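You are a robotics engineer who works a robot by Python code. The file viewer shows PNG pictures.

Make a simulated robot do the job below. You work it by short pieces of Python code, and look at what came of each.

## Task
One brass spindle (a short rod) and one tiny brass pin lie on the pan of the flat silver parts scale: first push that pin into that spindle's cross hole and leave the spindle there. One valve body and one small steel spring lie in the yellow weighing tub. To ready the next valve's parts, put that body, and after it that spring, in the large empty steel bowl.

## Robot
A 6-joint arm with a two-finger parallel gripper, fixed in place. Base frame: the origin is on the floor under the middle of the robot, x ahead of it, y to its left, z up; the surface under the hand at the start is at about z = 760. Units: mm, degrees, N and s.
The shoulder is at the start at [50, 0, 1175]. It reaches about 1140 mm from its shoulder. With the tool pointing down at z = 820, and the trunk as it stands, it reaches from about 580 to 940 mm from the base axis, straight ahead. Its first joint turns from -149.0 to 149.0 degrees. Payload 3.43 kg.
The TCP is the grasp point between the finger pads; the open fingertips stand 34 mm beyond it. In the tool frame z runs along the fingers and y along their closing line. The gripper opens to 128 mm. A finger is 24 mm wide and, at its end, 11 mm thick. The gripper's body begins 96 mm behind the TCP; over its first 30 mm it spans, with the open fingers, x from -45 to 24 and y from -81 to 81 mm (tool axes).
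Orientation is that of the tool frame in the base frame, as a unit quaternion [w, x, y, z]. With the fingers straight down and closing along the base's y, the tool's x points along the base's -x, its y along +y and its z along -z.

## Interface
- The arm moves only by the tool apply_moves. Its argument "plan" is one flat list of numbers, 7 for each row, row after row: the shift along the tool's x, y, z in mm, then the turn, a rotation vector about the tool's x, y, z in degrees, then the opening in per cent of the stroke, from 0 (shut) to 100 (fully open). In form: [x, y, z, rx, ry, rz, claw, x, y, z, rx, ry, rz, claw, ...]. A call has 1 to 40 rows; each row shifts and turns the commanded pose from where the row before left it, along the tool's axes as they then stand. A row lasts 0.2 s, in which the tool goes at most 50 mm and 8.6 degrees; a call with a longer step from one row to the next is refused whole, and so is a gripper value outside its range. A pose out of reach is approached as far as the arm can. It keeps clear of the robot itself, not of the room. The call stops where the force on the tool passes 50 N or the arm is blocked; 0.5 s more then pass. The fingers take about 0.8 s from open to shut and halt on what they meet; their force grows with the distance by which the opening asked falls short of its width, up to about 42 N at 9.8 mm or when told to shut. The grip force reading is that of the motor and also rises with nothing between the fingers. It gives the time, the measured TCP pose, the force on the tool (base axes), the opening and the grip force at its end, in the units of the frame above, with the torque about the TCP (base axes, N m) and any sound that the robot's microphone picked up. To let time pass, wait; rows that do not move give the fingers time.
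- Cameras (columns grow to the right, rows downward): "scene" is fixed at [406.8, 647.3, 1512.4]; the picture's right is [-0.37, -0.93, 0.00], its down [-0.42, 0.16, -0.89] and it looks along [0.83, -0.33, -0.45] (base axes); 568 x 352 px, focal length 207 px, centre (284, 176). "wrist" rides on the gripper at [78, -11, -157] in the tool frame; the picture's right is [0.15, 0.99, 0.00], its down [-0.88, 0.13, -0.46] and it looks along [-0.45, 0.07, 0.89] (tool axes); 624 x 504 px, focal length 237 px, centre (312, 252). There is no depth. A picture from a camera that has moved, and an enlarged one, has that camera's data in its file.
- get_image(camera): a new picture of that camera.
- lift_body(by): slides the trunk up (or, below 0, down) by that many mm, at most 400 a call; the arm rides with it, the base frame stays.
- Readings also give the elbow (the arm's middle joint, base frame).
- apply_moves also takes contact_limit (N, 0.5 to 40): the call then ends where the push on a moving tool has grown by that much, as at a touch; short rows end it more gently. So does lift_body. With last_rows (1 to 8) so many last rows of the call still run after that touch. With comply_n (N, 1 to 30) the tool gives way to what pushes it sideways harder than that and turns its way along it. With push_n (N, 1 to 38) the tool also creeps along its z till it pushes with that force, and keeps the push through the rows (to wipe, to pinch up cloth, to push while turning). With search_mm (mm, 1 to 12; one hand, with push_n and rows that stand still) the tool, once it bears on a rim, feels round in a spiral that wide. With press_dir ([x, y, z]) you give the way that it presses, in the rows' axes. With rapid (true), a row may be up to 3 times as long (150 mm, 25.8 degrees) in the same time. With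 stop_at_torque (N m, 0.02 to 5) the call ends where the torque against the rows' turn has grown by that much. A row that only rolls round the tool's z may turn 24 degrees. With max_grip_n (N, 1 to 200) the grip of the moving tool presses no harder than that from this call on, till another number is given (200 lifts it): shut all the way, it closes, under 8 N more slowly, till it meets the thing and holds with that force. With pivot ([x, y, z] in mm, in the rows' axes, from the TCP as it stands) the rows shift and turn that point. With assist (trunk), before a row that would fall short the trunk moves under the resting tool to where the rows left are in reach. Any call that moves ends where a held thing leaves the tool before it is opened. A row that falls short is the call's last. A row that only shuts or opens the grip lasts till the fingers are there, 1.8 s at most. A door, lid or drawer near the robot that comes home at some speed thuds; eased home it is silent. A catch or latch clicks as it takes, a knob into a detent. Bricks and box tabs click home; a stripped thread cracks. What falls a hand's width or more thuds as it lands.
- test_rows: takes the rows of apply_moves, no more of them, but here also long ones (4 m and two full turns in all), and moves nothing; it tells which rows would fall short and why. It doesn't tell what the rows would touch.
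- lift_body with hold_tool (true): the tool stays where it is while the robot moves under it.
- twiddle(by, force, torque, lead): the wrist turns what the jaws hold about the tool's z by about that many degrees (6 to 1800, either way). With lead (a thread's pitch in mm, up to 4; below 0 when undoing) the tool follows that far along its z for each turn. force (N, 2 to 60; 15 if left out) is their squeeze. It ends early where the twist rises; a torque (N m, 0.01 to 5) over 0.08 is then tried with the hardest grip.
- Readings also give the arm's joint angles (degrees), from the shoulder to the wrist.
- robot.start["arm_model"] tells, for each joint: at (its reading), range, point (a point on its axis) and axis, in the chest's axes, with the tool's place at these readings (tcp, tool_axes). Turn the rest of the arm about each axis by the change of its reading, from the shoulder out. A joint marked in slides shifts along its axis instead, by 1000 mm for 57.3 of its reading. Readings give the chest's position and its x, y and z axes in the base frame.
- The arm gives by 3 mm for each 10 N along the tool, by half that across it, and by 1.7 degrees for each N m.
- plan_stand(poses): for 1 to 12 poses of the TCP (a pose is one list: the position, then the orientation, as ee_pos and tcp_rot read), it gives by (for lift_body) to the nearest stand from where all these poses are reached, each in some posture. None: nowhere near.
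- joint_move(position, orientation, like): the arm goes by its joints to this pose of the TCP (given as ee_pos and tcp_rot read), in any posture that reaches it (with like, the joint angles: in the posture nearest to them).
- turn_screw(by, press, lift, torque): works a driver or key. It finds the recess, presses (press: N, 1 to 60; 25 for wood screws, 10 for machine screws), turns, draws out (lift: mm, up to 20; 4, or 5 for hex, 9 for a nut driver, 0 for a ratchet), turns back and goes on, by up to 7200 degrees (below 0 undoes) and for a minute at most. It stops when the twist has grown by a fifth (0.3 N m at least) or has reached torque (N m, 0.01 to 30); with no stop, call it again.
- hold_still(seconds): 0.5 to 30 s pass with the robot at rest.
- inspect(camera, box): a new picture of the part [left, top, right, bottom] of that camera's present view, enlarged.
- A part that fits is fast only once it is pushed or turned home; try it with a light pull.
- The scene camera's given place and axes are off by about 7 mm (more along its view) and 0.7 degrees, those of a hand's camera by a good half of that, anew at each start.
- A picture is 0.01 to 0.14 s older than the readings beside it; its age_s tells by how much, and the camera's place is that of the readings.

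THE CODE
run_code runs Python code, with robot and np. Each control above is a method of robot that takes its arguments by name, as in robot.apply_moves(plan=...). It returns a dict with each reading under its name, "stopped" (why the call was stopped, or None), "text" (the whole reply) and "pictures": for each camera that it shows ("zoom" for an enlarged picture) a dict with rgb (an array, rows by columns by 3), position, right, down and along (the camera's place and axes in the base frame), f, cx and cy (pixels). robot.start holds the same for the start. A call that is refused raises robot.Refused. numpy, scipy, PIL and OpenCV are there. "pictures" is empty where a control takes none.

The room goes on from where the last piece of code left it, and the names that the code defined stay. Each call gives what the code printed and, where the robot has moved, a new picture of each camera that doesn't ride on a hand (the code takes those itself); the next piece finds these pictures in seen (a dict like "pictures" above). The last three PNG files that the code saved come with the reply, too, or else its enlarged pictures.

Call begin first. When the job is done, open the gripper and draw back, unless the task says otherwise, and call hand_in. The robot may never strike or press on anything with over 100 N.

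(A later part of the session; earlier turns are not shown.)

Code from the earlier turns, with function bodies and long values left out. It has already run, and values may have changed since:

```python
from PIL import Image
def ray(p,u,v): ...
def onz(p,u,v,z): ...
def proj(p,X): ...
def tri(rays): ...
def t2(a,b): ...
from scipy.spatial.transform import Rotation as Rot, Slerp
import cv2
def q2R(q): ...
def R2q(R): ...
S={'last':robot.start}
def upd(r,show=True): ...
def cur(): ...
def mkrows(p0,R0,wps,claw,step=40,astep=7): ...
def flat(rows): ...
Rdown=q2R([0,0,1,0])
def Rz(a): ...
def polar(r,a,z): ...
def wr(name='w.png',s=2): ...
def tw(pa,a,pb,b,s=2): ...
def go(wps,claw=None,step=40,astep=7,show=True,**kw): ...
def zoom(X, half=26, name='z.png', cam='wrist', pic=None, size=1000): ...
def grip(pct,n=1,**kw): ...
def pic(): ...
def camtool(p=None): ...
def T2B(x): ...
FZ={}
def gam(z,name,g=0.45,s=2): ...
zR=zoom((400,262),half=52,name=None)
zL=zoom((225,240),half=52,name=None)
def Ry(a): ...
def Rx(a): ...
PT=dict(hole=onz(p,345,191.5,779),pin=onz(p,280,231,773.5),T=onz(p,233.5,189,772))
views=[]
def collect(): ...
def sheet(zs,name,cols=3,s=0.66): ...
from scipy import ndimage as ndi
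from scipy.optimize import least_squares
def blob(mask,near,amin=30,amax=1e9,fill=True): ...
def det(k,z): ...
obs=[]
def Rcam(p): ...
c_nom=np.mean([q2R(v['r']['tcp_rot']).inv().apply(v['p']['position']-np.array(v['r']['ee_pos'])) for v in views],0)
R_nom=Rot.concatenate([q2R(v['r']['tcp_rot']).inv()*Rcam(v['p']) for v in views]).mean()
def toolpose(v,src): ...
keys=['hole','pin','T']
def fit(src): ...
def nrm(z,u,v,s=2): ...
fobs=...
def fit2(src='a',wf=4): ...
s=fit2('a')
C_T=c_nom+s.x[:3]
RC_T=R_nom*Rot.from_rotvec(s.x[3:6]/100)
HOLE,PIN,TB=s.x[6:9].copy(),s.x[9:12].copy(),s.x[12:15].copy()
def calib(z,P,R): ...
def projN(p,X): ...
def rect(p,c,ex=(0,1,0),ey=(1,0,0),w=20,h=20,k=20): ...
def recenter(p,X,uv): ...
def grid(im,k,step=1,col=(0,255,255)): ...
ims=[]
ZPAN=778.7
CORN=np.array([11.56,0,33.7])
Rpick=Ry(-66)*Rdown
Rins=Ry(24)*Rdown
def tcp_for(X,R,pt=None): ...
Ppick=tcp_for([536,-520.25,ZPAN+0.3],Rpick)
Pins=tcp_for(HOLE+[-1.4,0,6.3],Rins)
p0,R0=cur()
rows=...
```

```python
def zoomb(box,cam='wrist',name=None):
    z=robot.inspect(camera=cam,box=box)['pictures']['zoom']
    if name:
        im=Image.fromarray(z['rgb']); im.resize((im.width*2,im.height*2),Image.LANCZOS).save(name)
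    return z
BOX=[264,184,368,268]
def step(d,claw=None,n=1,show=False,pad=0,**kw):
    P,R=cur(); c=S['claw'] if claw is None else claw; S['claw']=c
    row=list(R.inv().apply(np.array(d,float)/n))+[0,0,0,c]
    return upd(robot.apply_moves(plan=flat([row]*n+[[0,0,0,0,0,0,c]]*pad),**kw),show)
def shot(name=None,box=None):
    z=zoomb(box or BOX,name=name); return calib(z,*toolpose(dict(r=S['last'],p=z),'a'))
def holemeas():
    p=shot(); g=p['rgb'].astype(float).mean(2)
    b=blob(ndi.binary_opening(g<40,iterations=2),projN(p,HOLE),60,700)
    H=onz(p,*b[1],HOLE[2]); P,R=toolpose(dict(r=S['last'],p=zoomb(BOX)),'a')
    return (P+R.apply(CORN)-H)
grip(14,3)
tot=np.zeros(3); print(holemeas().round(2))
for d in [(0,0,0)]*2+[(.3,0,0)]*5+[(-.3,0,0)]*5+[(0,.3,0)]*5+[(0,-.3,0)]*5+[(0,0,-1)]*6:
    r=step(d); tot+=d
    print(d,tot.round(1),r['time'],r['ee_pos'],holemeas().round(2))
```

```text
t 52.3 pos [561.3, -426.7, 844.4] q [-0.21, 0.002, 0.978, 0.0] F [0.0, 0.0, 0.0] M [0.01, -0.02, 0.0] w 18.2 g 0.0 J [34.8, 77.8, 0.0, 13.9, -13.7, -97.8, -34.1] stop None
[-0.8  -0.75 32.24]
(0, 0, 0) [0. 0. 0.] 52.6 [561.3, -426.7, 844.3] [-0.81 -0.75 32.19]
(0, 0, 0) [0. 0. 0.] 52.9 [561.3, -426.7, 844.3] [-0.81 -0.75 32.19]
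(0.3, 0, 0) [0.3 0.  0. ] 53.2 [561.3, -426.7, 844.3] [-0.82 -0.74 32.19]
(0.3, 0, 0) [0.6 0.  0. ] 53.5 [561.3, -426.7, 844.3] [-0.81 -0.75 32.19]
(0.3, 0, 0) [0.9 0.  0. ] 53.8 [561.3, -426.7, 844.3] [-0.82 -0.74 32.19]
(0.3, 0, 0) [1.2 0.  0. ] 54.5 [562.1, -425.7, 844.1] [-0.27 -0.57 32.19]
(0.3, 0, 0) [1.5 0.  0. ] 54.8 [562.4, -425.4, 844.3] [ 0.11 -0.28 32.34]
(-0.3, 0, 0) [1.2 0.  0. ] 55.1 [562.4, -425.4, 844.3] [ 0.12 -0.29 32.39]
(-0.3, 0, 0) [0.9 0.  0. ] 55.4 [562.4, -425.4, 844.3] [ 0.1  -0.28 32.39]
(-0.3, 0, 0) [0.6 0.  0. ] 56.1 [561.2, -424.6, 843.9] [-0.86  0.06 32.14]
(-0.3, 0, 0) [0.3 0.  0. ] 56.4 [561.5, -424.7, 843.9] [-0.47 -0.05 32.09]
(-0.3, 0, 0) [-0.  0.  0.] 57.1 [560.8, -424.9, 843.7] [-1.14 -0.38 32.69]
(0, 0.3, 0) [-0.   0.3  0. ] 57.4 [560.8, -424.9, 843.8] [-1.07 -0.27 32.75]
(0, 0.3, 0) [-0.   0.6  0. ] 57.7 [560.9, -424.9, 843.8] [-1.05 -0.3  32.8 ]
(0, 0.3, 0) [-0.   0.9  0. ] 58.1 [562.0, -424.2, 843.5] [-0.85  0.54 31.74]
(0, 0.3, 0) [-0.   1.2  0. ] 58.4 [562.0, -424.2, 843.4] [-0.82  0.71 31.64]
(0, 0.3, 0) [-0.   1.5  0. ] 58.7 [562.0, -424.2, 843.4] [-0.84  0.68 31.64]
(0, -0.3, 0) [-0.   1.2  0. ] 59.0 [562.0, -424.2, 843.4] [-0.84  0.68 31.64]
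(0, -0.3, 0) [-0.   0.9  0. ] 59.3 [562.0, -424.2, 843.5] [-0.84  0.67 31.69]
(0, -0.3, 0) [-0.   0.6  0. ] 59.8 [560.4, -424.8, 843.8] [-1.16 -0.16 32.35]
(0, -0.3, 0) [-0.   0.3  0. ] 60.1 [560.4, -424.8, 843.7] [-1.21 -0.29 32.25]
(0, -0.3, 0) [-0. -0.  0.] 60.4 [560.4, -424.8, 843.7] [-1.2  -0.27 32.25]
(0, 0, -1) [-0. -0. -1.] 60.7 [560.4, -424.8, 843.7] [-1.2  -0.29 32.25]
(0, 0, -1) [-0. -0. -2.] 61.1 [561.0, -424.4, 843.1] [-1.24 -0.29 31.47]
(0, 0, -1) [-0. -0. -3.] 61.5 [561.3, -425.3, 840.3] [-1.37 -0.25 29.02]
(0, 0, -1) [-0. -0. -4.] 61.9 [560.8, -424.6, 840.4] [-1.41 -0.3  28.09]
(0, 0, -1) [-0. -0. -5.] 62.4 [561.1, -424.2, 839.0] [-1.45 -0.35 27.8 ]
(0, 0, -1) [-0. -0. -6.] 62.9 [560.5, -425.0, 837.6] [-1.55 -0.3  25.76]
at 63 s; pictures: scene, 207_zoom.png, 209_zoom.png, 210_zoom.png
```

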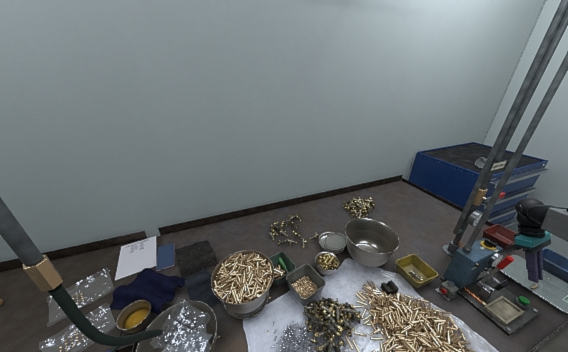

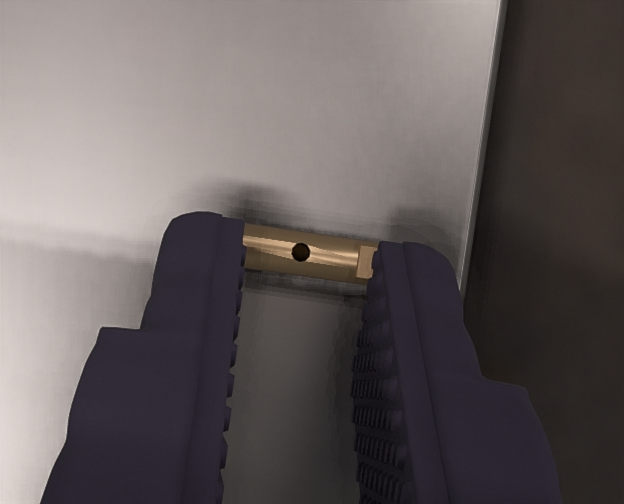

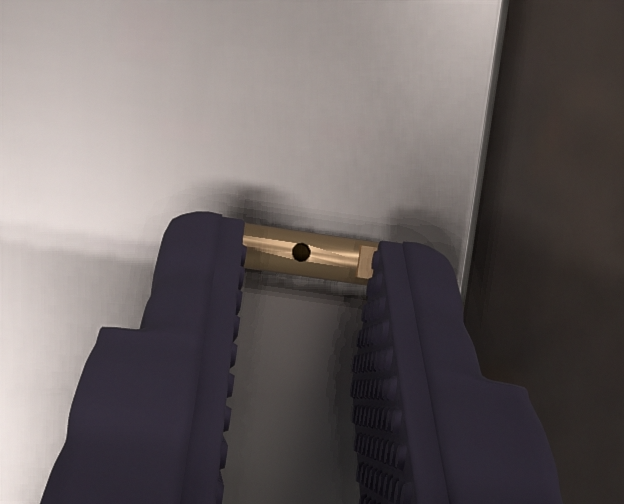

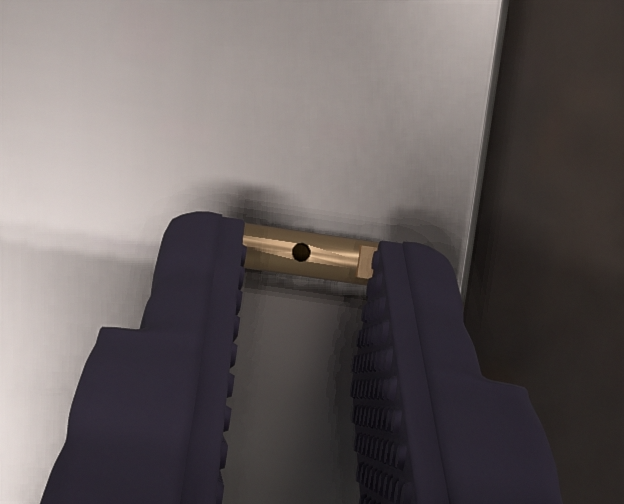

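```python
for i in range(3):
    upd(robot.hold_still(seconds=1),False); print('hold',holemeas().round(2))
for b in (-1,-1,-.5,-.5,-2,2,3):
    r=upd(robot.lift_body(by=b),False); print('lift',b,r['time'],r['ee_pos'],r['chest position'],r['trunk travel left (down, up)'],holemeas().round(2))
def wig(d,e=(-3,-3,0),pad=2):
    P,R=cur(); c=S['claw']; e=np.array(e,float)
    a=list(R.inv().apply(e+np.array(d)))+[0,0,0,c]; b=list(R.inv().apply(-e/3))+[0,0,0,c]; z=[0,0,0,0,0,0,c]
    return upd(robot.apply_moves(plan=flat([a,z,b,b,b]+[z]*pad)),False)
for d in [(0,0,0)]*3+[(.3,0,0)]*3+[(0,.3,0)]*3+[(-.3,-.3,0)]*3:
    r=wig(d); print(d,r['time'],r['ee_pos'],holemeas().round(2))
zoomb([474,240,568,298],cam='scene',name='zb.png');
```

```text
hold [-1.55 -0.29 25.76]
hold [-1.55 -0.31 25.76]
hold [-1.53 -0.31 25.76]
lift -1 66.7 [561.0, -424.7, 837.5] [0.8, -0.9, 1229.7] [-704.0, 6.0] [-1.07 -0.53 25.7 ]
lift -1 67.2 [561.5, -425.6, 837.2] [0.9, -0.9, 1229.7] [-703.0, 7.0] [-1.21 -0.63 25.1 ]
lift -0.5 67.7 [561.5, -425.6, 837.2] [0.9, -0.9, 1229.7] [-703.0, 7.0] [-1.23 -0.62 25.1 ]
lift -0.5 68.2 [561.1, -424.7, 836.0] [0.9, -0.9, 1229.7] [-702.0, 8.0] [-0.95  0.31 23.65]
lift -2 68.8 [561.0, -423.9, 833.4] [-1.6, 0.1, 1224.3] [-700.0, 10.0] [-1.09  0.41 20.95]
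lift 2 69.3 [562.5, -424.1, 836.3] [-1.7, 0.1, 1224.6] [-702.0, 8.0] [-1.12  0.32 24.33]
lift 3 70.0 [561.3, -424.5, 838.3] [-0.2, 0.4, 1230.1] [-705.0, 5.0] [-1.34  0.38 26.04]
(0, 0, 0) 71.5 [561.4, -425.3, 838.2] [-0.54 -0.34 26.79]
(0, 0, 0) 73.0 [562.1, -425.1, 838.1] [-1.23 -0.09 25.99]
(0, 0, 0) 74.5 [561.8, -425.5, 837.7] [-1.5  -0.47 25.59]
(0.3, 0, 0) 76.0 [562.2, -425.2, 838.5] [-1.07 -0.22 26.34]
(0.3, 0, 0) 77.5 [562.5, -425.5, 838.2] [-0.87 -0.49 26.04]
(0.3, 0, 0) 79.0 [562.4, -425.9, 837.2] [-0.4  -0.31 25.91]
(0, 0.3, 0) 80.5 [562.3, -425.7, 837.4] [-0.49 -0.11 26.11]
(0, 0.3, 0) 82.0 [561.8, -424.1, 839.7] [-0.34  0.82 27.56]
(0, 0.3, 0) 83.5 [561.4, -424.5, 839.3] [-0.72  0.41 27.16]
(-0.3, -0.3, 0) 85.0 [562.1, -425.6, 838.4] [-0.6  -0.14 26.01]
(-0.3, -0.3, 0) 86.5 [560.7, -424.5, 837.8] [-1.57  0.22 26.22]
(-0.3, -0.3, 0) 88.0 [560.3, -425.0, 837.9] [-1.92 -0.27 26.32]
at 88 s; pictures: scene, zb.png
```

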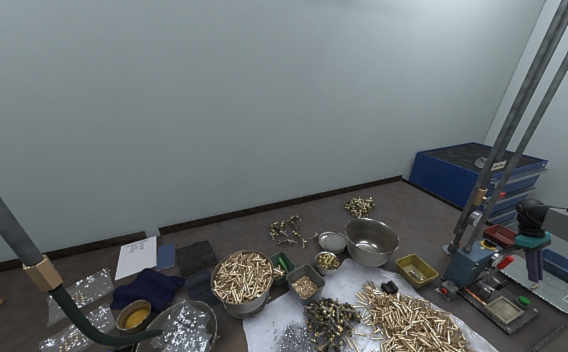

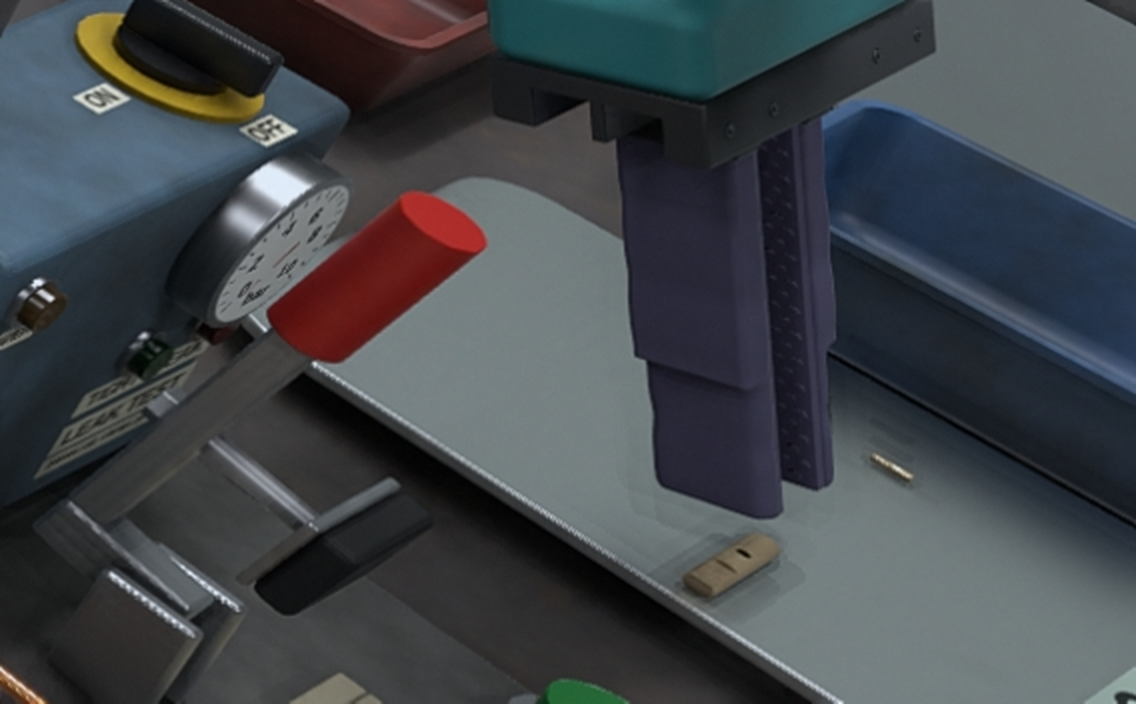

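```python
P,R=cur()
r=go([(P+[0,-10,50],Rins),([530,-490,890],Ry(-20)*Rdown),(Ppick+[0,0,75],Rpick)],claw=11,step=25,astep=5)
r=go([(Ppick+[0,0,35],Rpick)],step=10,contact_limit=5)
upd(robot.hold_still(seconds=.6))
wr(); p=shot('za.png',[264,170,368,254])
zoomb([474,240,568,298],cam='scene',name='zb.png');
```

```text
t 92.9 pos [509.9, -519.2, 878.5] q [0.547, -0.001, 0.837, 0.0] F [-1.1, 0.3, 0.3] M [0.02, -0.03, -0.02] w 14.5 g 0.0 J [65.6, 66.1, 0.0, 5.9, 75.5, -59.5, -104.8] stop None
t 95.0 pos [510.4, -520.1, 839.1] q [0.544, 0.002, 0.839, 0.0] F [-0.4, 0.8, 0.0] M [0.0, -0.04, 0.01] w 14.5 g 0.1 J [65.7, 63.1, 0.0, 6.9, 76.8, -58.7, -107.7] stop None
t 95.6 pos [510.4, -520.0, 839.0] q [0.544, 0.002, 0.839, 0.0] F [0.6, 0.5, -0.8] M [-0.02, 0.02, 0.01] w 14.5 g 0.1 J [65.7, 63.1, 0.0, 6.9, 76.7, -58.7, -107.7] stop None
at 96 s; pictures: scene, w.png, za.png, zb.png
```

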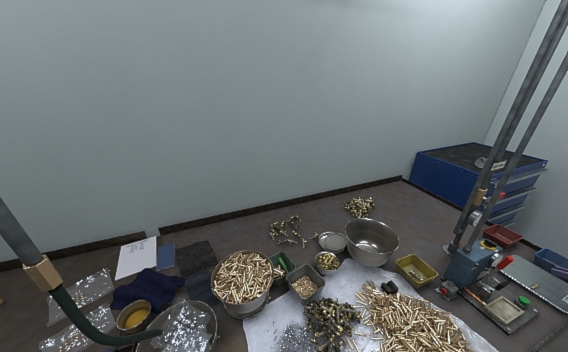

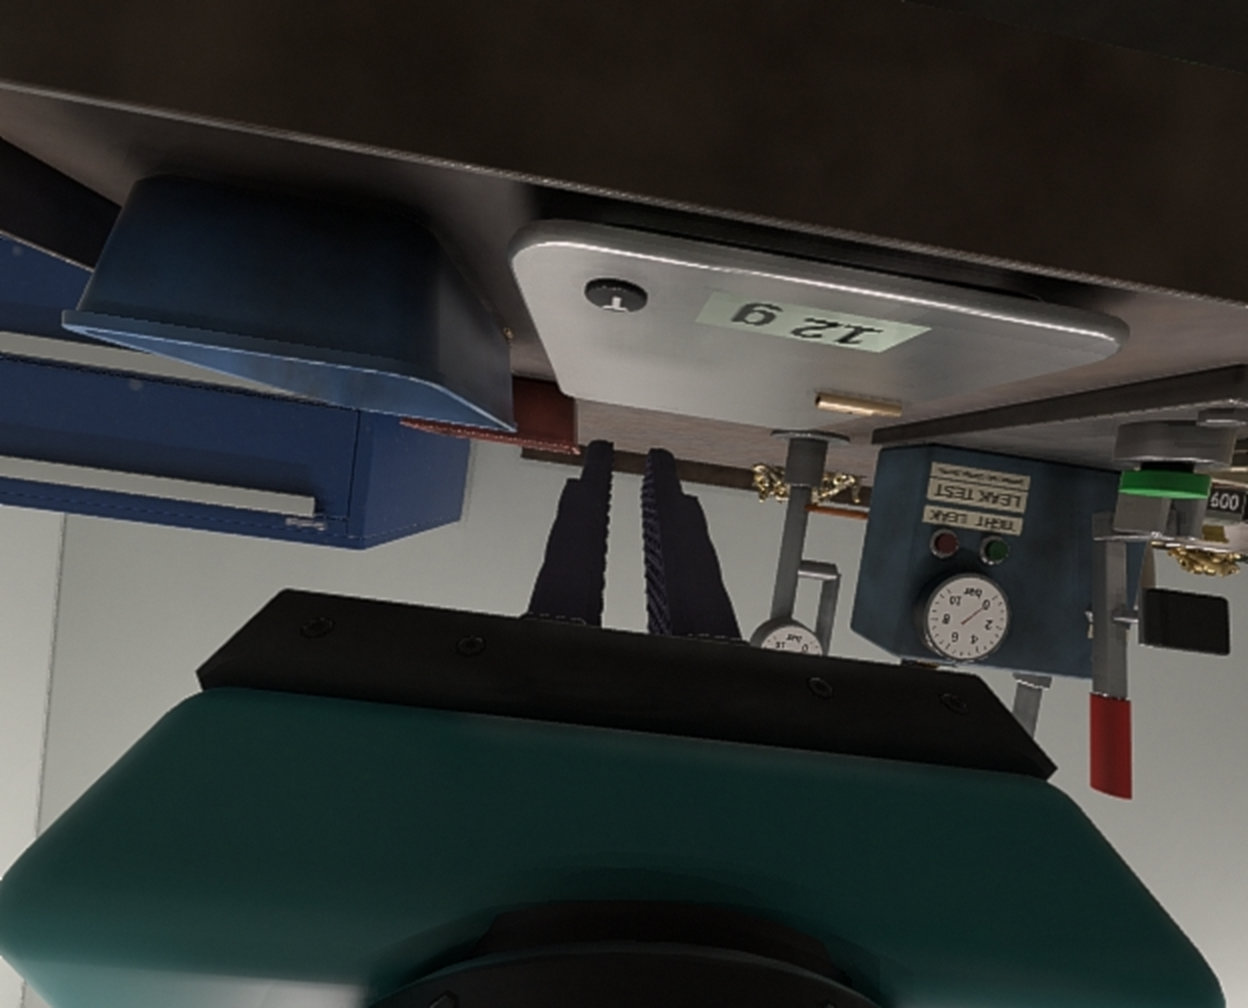

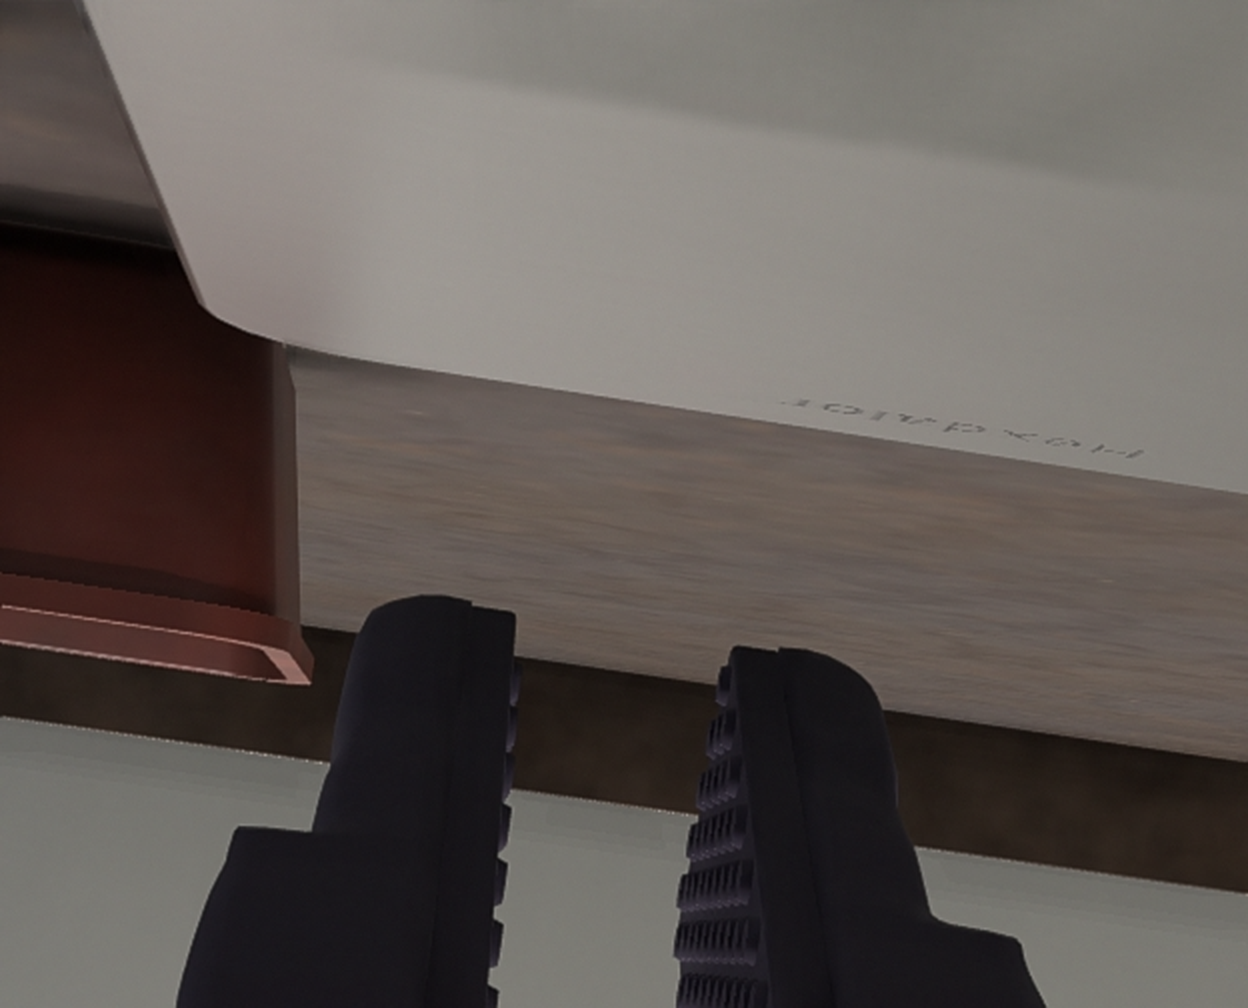

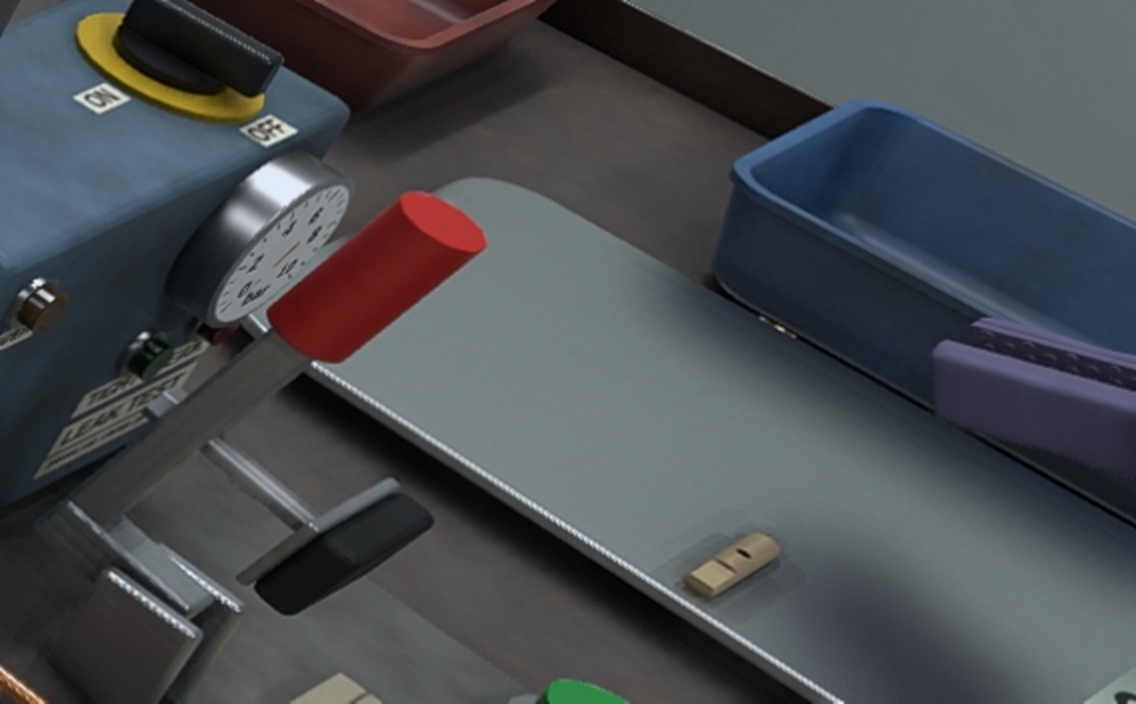

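```python
print(S['last']['text'])
pa=shot('za.png',[228,145,280,187])
pb=zoomb([515,252,562,281],cam='scene',name='zb.png')
```

```text
time: 95.6
ee_pos: [510.4, -520.0, 839.0]
tcp_rot: [0.544, 0.002, 0.839, 0.0]
wrist_force: [0.6, 0.5, -0.8]
mean force: [-0.15, 0.23, 0.09]
moment: [-0.02, 0.02, 0.01]
width: 14.5
grasp_force: 0.1
joint angles: [65.7, 63.1, 0.0, 6.9, 76.7, -58.7, -107.7]
elbow: [247.3, -440.1, 984.7]
trunk travel left (down, up): [-705.0, 5.0]
chest position: [-0.3, 0.4, 1230.0]
chest axes: [[1.0, 0.0, 0.0002], [0.0, 1.0, 0.0], [-0.0002, 0.0, 1.0]]
at 96 s; pictures: za.png, zb.png
```

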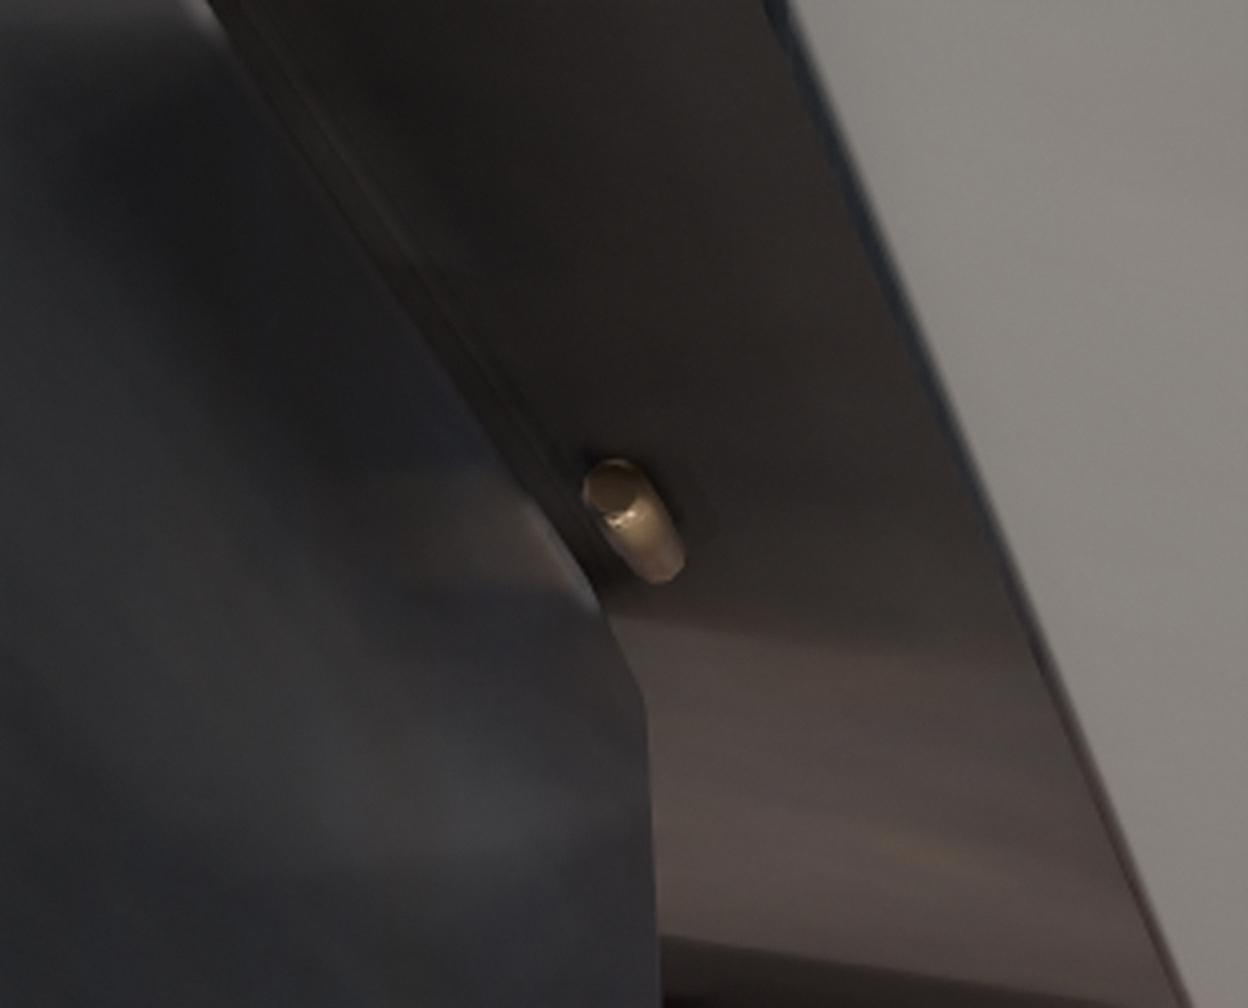

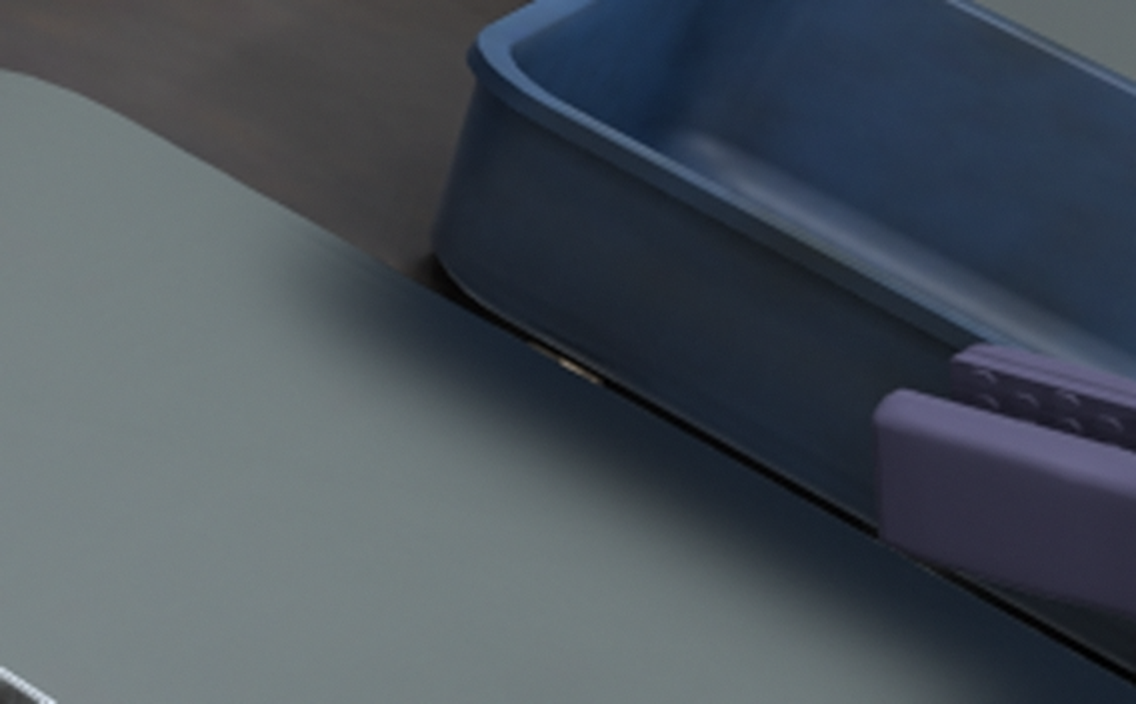

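```python
PIN2=onz(pa,635/2,520/2,761.4); print(PIN2)
r=go([(Ppick+[0,0,90],Rpick),([560,-540,905],Ry(-20)*Rdown),([585,-545,900],Ry(10)*Rdown)],claw=60,step=20,astep=4)
def look(X,name=None,half=52):
    upd(robot.hold_still(seconds=.6),False)
    p0=pic(); pc=calib(p0,*toolpose(dict(r=S['last'],p=p0),'a'))
    z=zoom(projN(pc,X),half=half,name=name,pic=p0)
    return calib(z,*toolpose(dict(r=S['last'],p=z),'a'))
pb=look(PIN2,'za.png'); wr();
```

```text
[ 590.80635274 -590.39056861  761.4       ]
t 100.5 pos [584.9, -545.7, 900.0] q [-0.088, 0.0, 0.996, 0.0] F [-0.5, 0.2, -0.3] M [-0.01, 0.0, -0.01] w 76.3 g 0.1 J [43.3, 83.7, 0.0, 16.0, -7.0, -91.1, -43.2] stop None
at 101 s; pictures: scene, za.png, w.png
```

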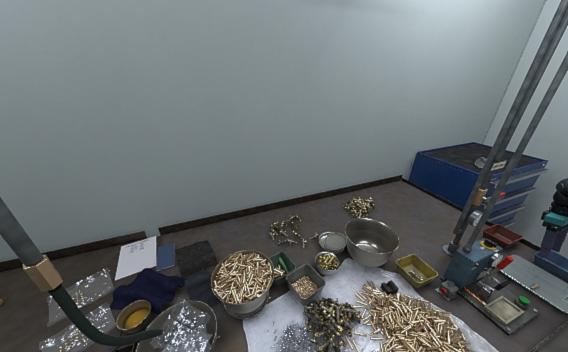

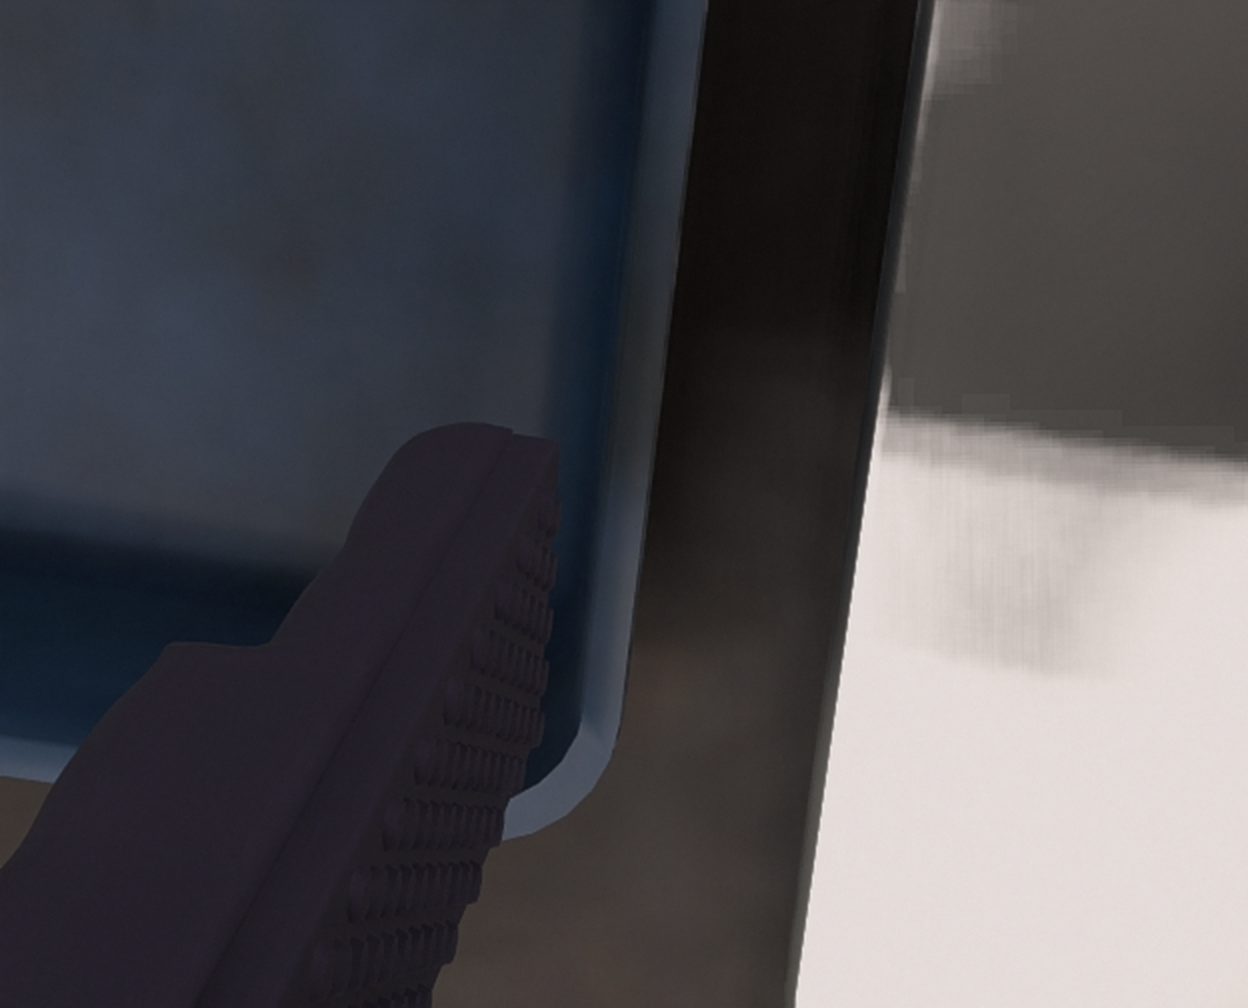

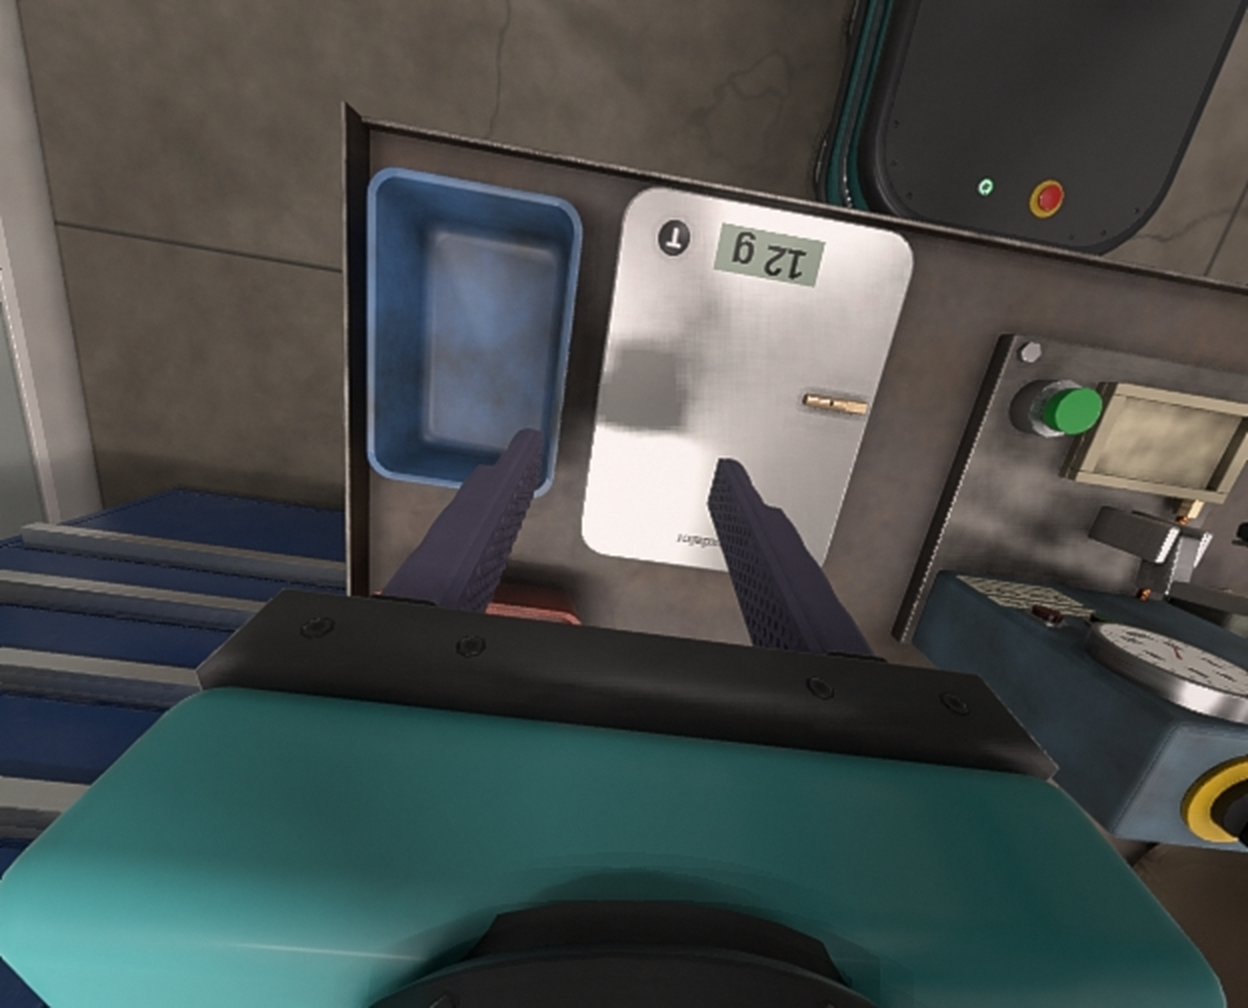

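```python
def full(name=None):
    p=wr(name) if name else pic()
    return calib(p,*toolpose(dict(r=S['last'],p=p),'a'))
f0=full()
r=go([([600,-500,880],Rx(-12)*Ry(10)*Rdown)],claw=100,step=20,astep=4)
pb=look(PIN2,'za.png'); f1=full('w.png')
r=go([([560,-520,870],Rx(-12)*Rz(-50)*Rdown)],claw=100,step=20,astep=5)
pc=look(PIN2,'zb.png'); f2=full()
```

```text
t 102.3 pos [600.5, -499.6, 877.3] q [-0.088, 0.008, 0.99, -0.106] F [0.1, -0.3, 0.2] M [0.01, 0.0, 0.02] w 128.0 g 0.1 J [37.1, 81.3, 0.0, 13.3, -15.9, -82.4, -33.9] stop None
t 105.6 pos [559.6, -521.1, 871.7] q [0.045, 0.422, 0.9, -0.095] F [0.4, -0.1, 0.0] M [-0.01, 0.0, 0.0] w 128.0 g 0.0 J [42.6, 80.4, 0.0, 10.5, -9.2, -72.4, 9.8] stop None
at 106 s; pictures: scene, za.png, w.png, zb.png
```

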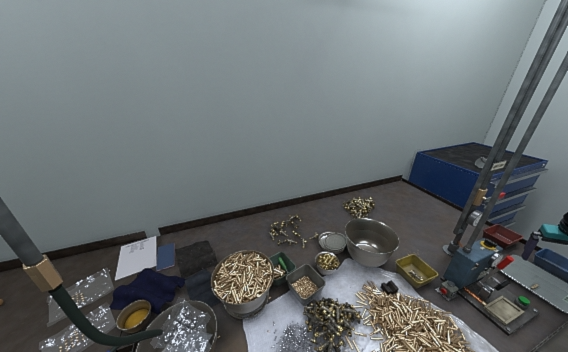

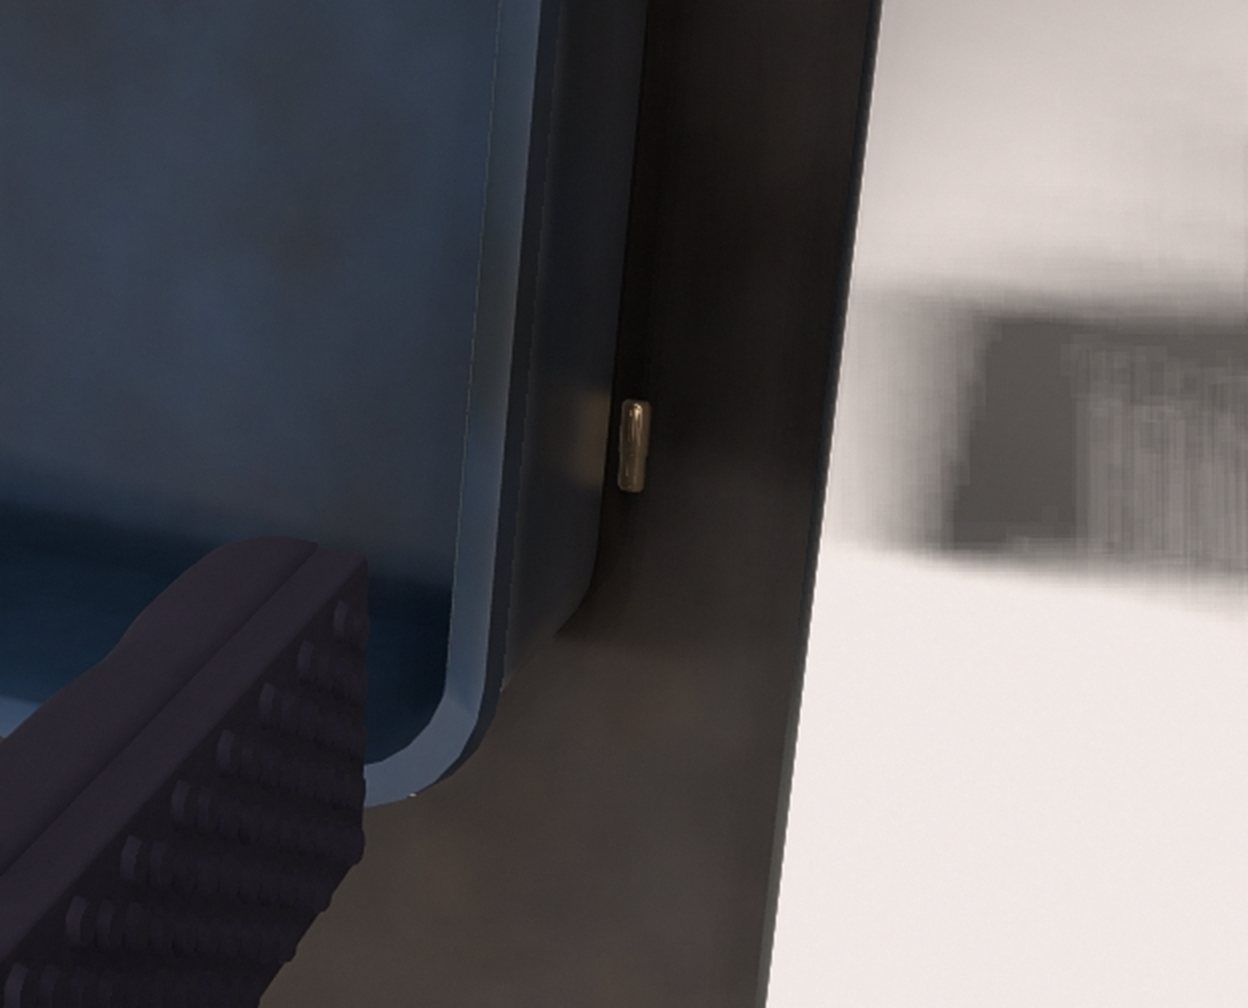

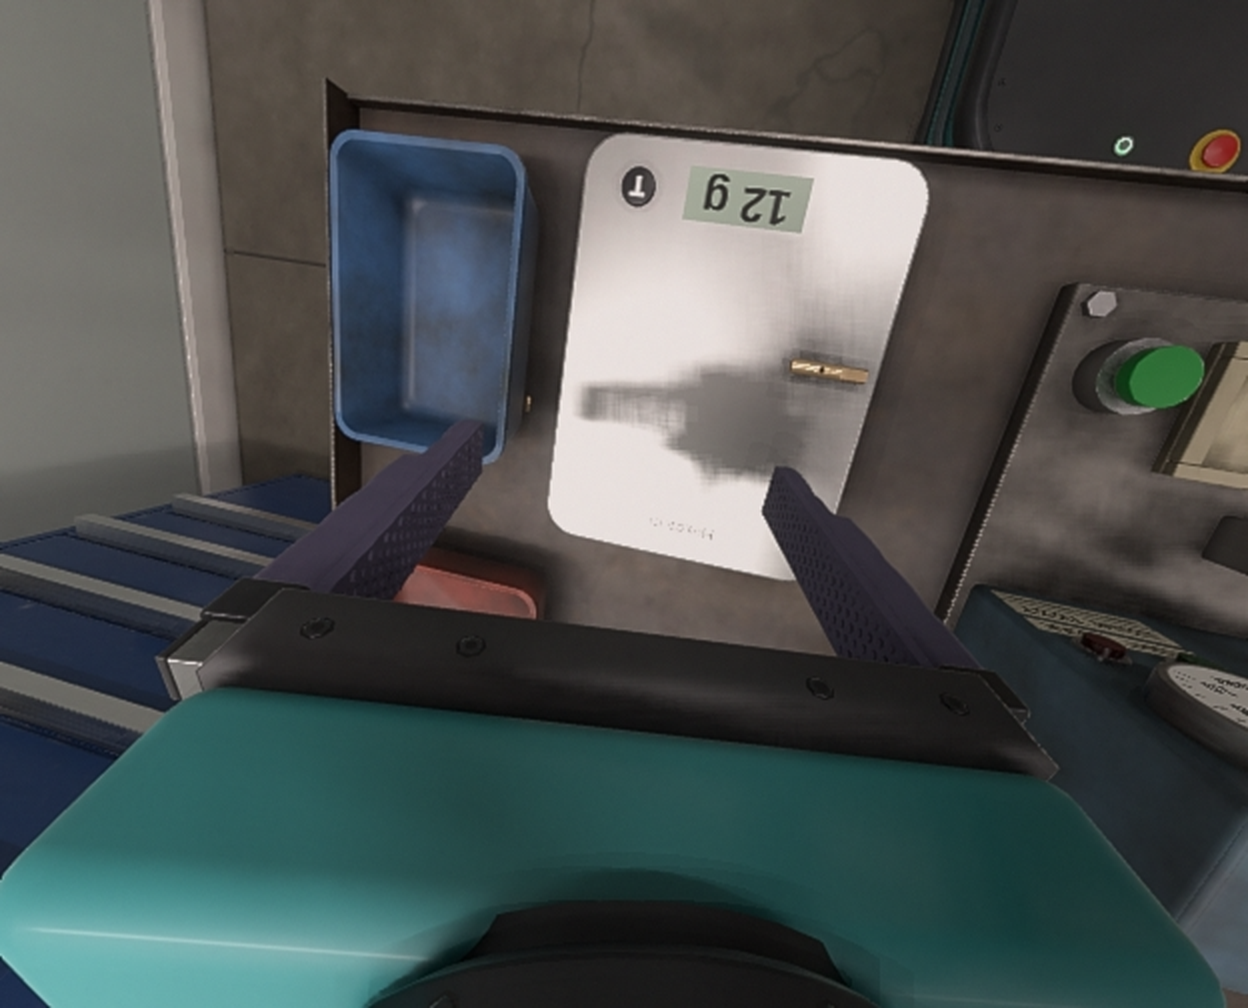

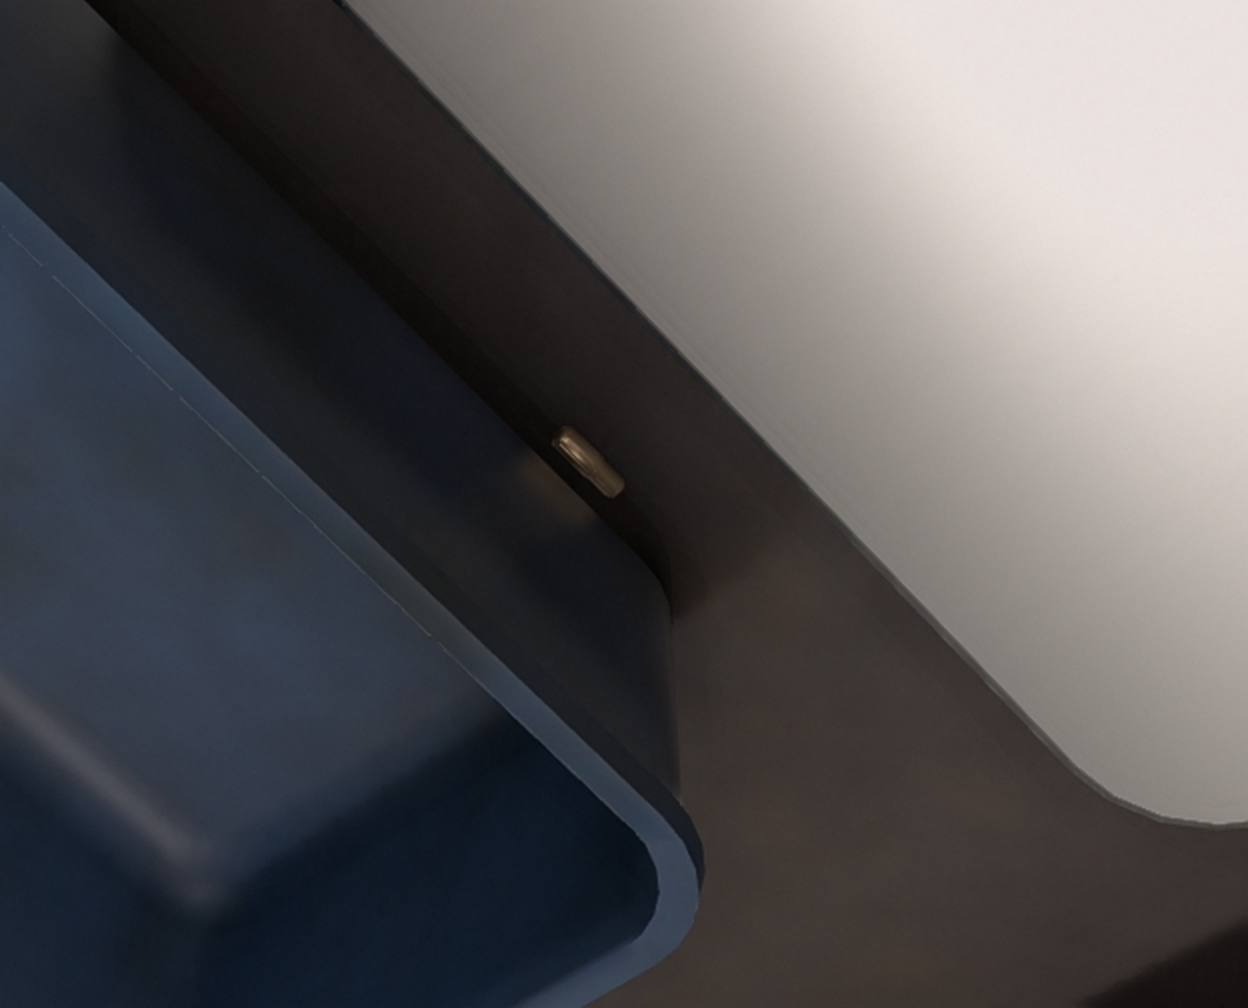

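```python
def R2(p,u,v): return ray(p,u/2,v/2)
PIN2,e=tri([R2(pa,635,520),R2(pb,633,446),R2(pc,588,462)]); print(PIN2,e)
print('rim inner corner',tri([R2(pb,444,697),R2(pc,641,832)]),tri([R2(pb,370,764),R2(pc,640,938)]))
print('table rim corner',tri([R2(f0,345,103),R2(f1,327,80)]))
print('table rim low',tri([R2(f0,364,120),R2(f1,349,99)]))
def line_x(pairs):
    # lines along base x: intersect in the y-z plane
    A=[];b=[]
    for p,u,v in pairs:
        o,d=R2(p,u,v); n=np.array([d[2],-d[1]]);n/=np.linalg.norm(n);A.append(n);b.append(n@o[1:])
    return np.linalg.lstsq(np.array(A),np.array(b),rcond=None)[0]
print('near rim outer',line_x([(f0,571,330),(f1,514,300)]))
print('far rim outer',line_x([(f0,367,330),(f1,333,290)]))
print('side rim top',line_x([(f0,345,250),(f1,329,200)]))
print('side rim foot',onz(f0,370/2,520/2,760),onz(f1,361/2,470/2,760))
print('pan edge',line_x([(f0,603,360),(f1,568,330)]),onz(f0,603/2,360/2,777))
for z in (815,820,825):
    print(z,[onz(f0,u/2,v/2,z).round(0).tolist() for u,v in ((571,330),(367,330),(480,183),(430,480))])
print('red',[onz(f1,u/2,v/2,805).round(0).tolist() for u,v in ((430,568),(520,592),(538,615))])
Image.fromarray(f2['rgb']).resize((1248,1008),Image.LANCZOS).save('w.png')
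```

```text
[ 584.33203312 -589.16489131  763.19931653] [0.21, 0.22, 0.21]
rim inner corner (array([ 604.90278321, -588.79155465,  806.29012308]), [0.44, 0.44]) (array([ 610.05760157, -591.09382143,  815.83380548]), [0.57, 0.57])
table rim corner (array([ 431.42513277, -711.49629439,  782.58979614]), [0.23, 0.23])
table rim low (array([ 433.79803697, -707.93487985,  770.90082657]), [0.24, 0.24])
near rim outer [-582.86678245  811.11987393]
far rim outer [-688.37022874  807.77815291]
side rim top [-713.4955528   780.58374126]
side rim foot [ 664.60538003 -709.75442183  760.        ] [ 651.87839548 -709.99125476  760.        ]
pan edge [-565.14618695  773.79174898] [ 534.82328782 -565.07427963  777.        ]
815 [[523.0, -583.0, 815.0], [539.0, -685.0, 815.0], [465.0, -633.0, 815.0], [613.0, -650.0, 815.0]]
820 [[523.0, -582.0, 820.0], [539.0, -682.0, 820.0], [466.0, -631.0, 820.0], [611.0, -649.0, 820.0]]
825 [[523.0, -582.0, 825.0], [539.0, -680.0, 825.0], [467.0, -630.0, 825.0], [610.0, -647.0, 825.0]]
red [[690.0, -626.0, 805.0], [691.0, -566.0, 805.0], [704.0, -553.0, 805.0]]
at 106 s; pictures: w.png
```

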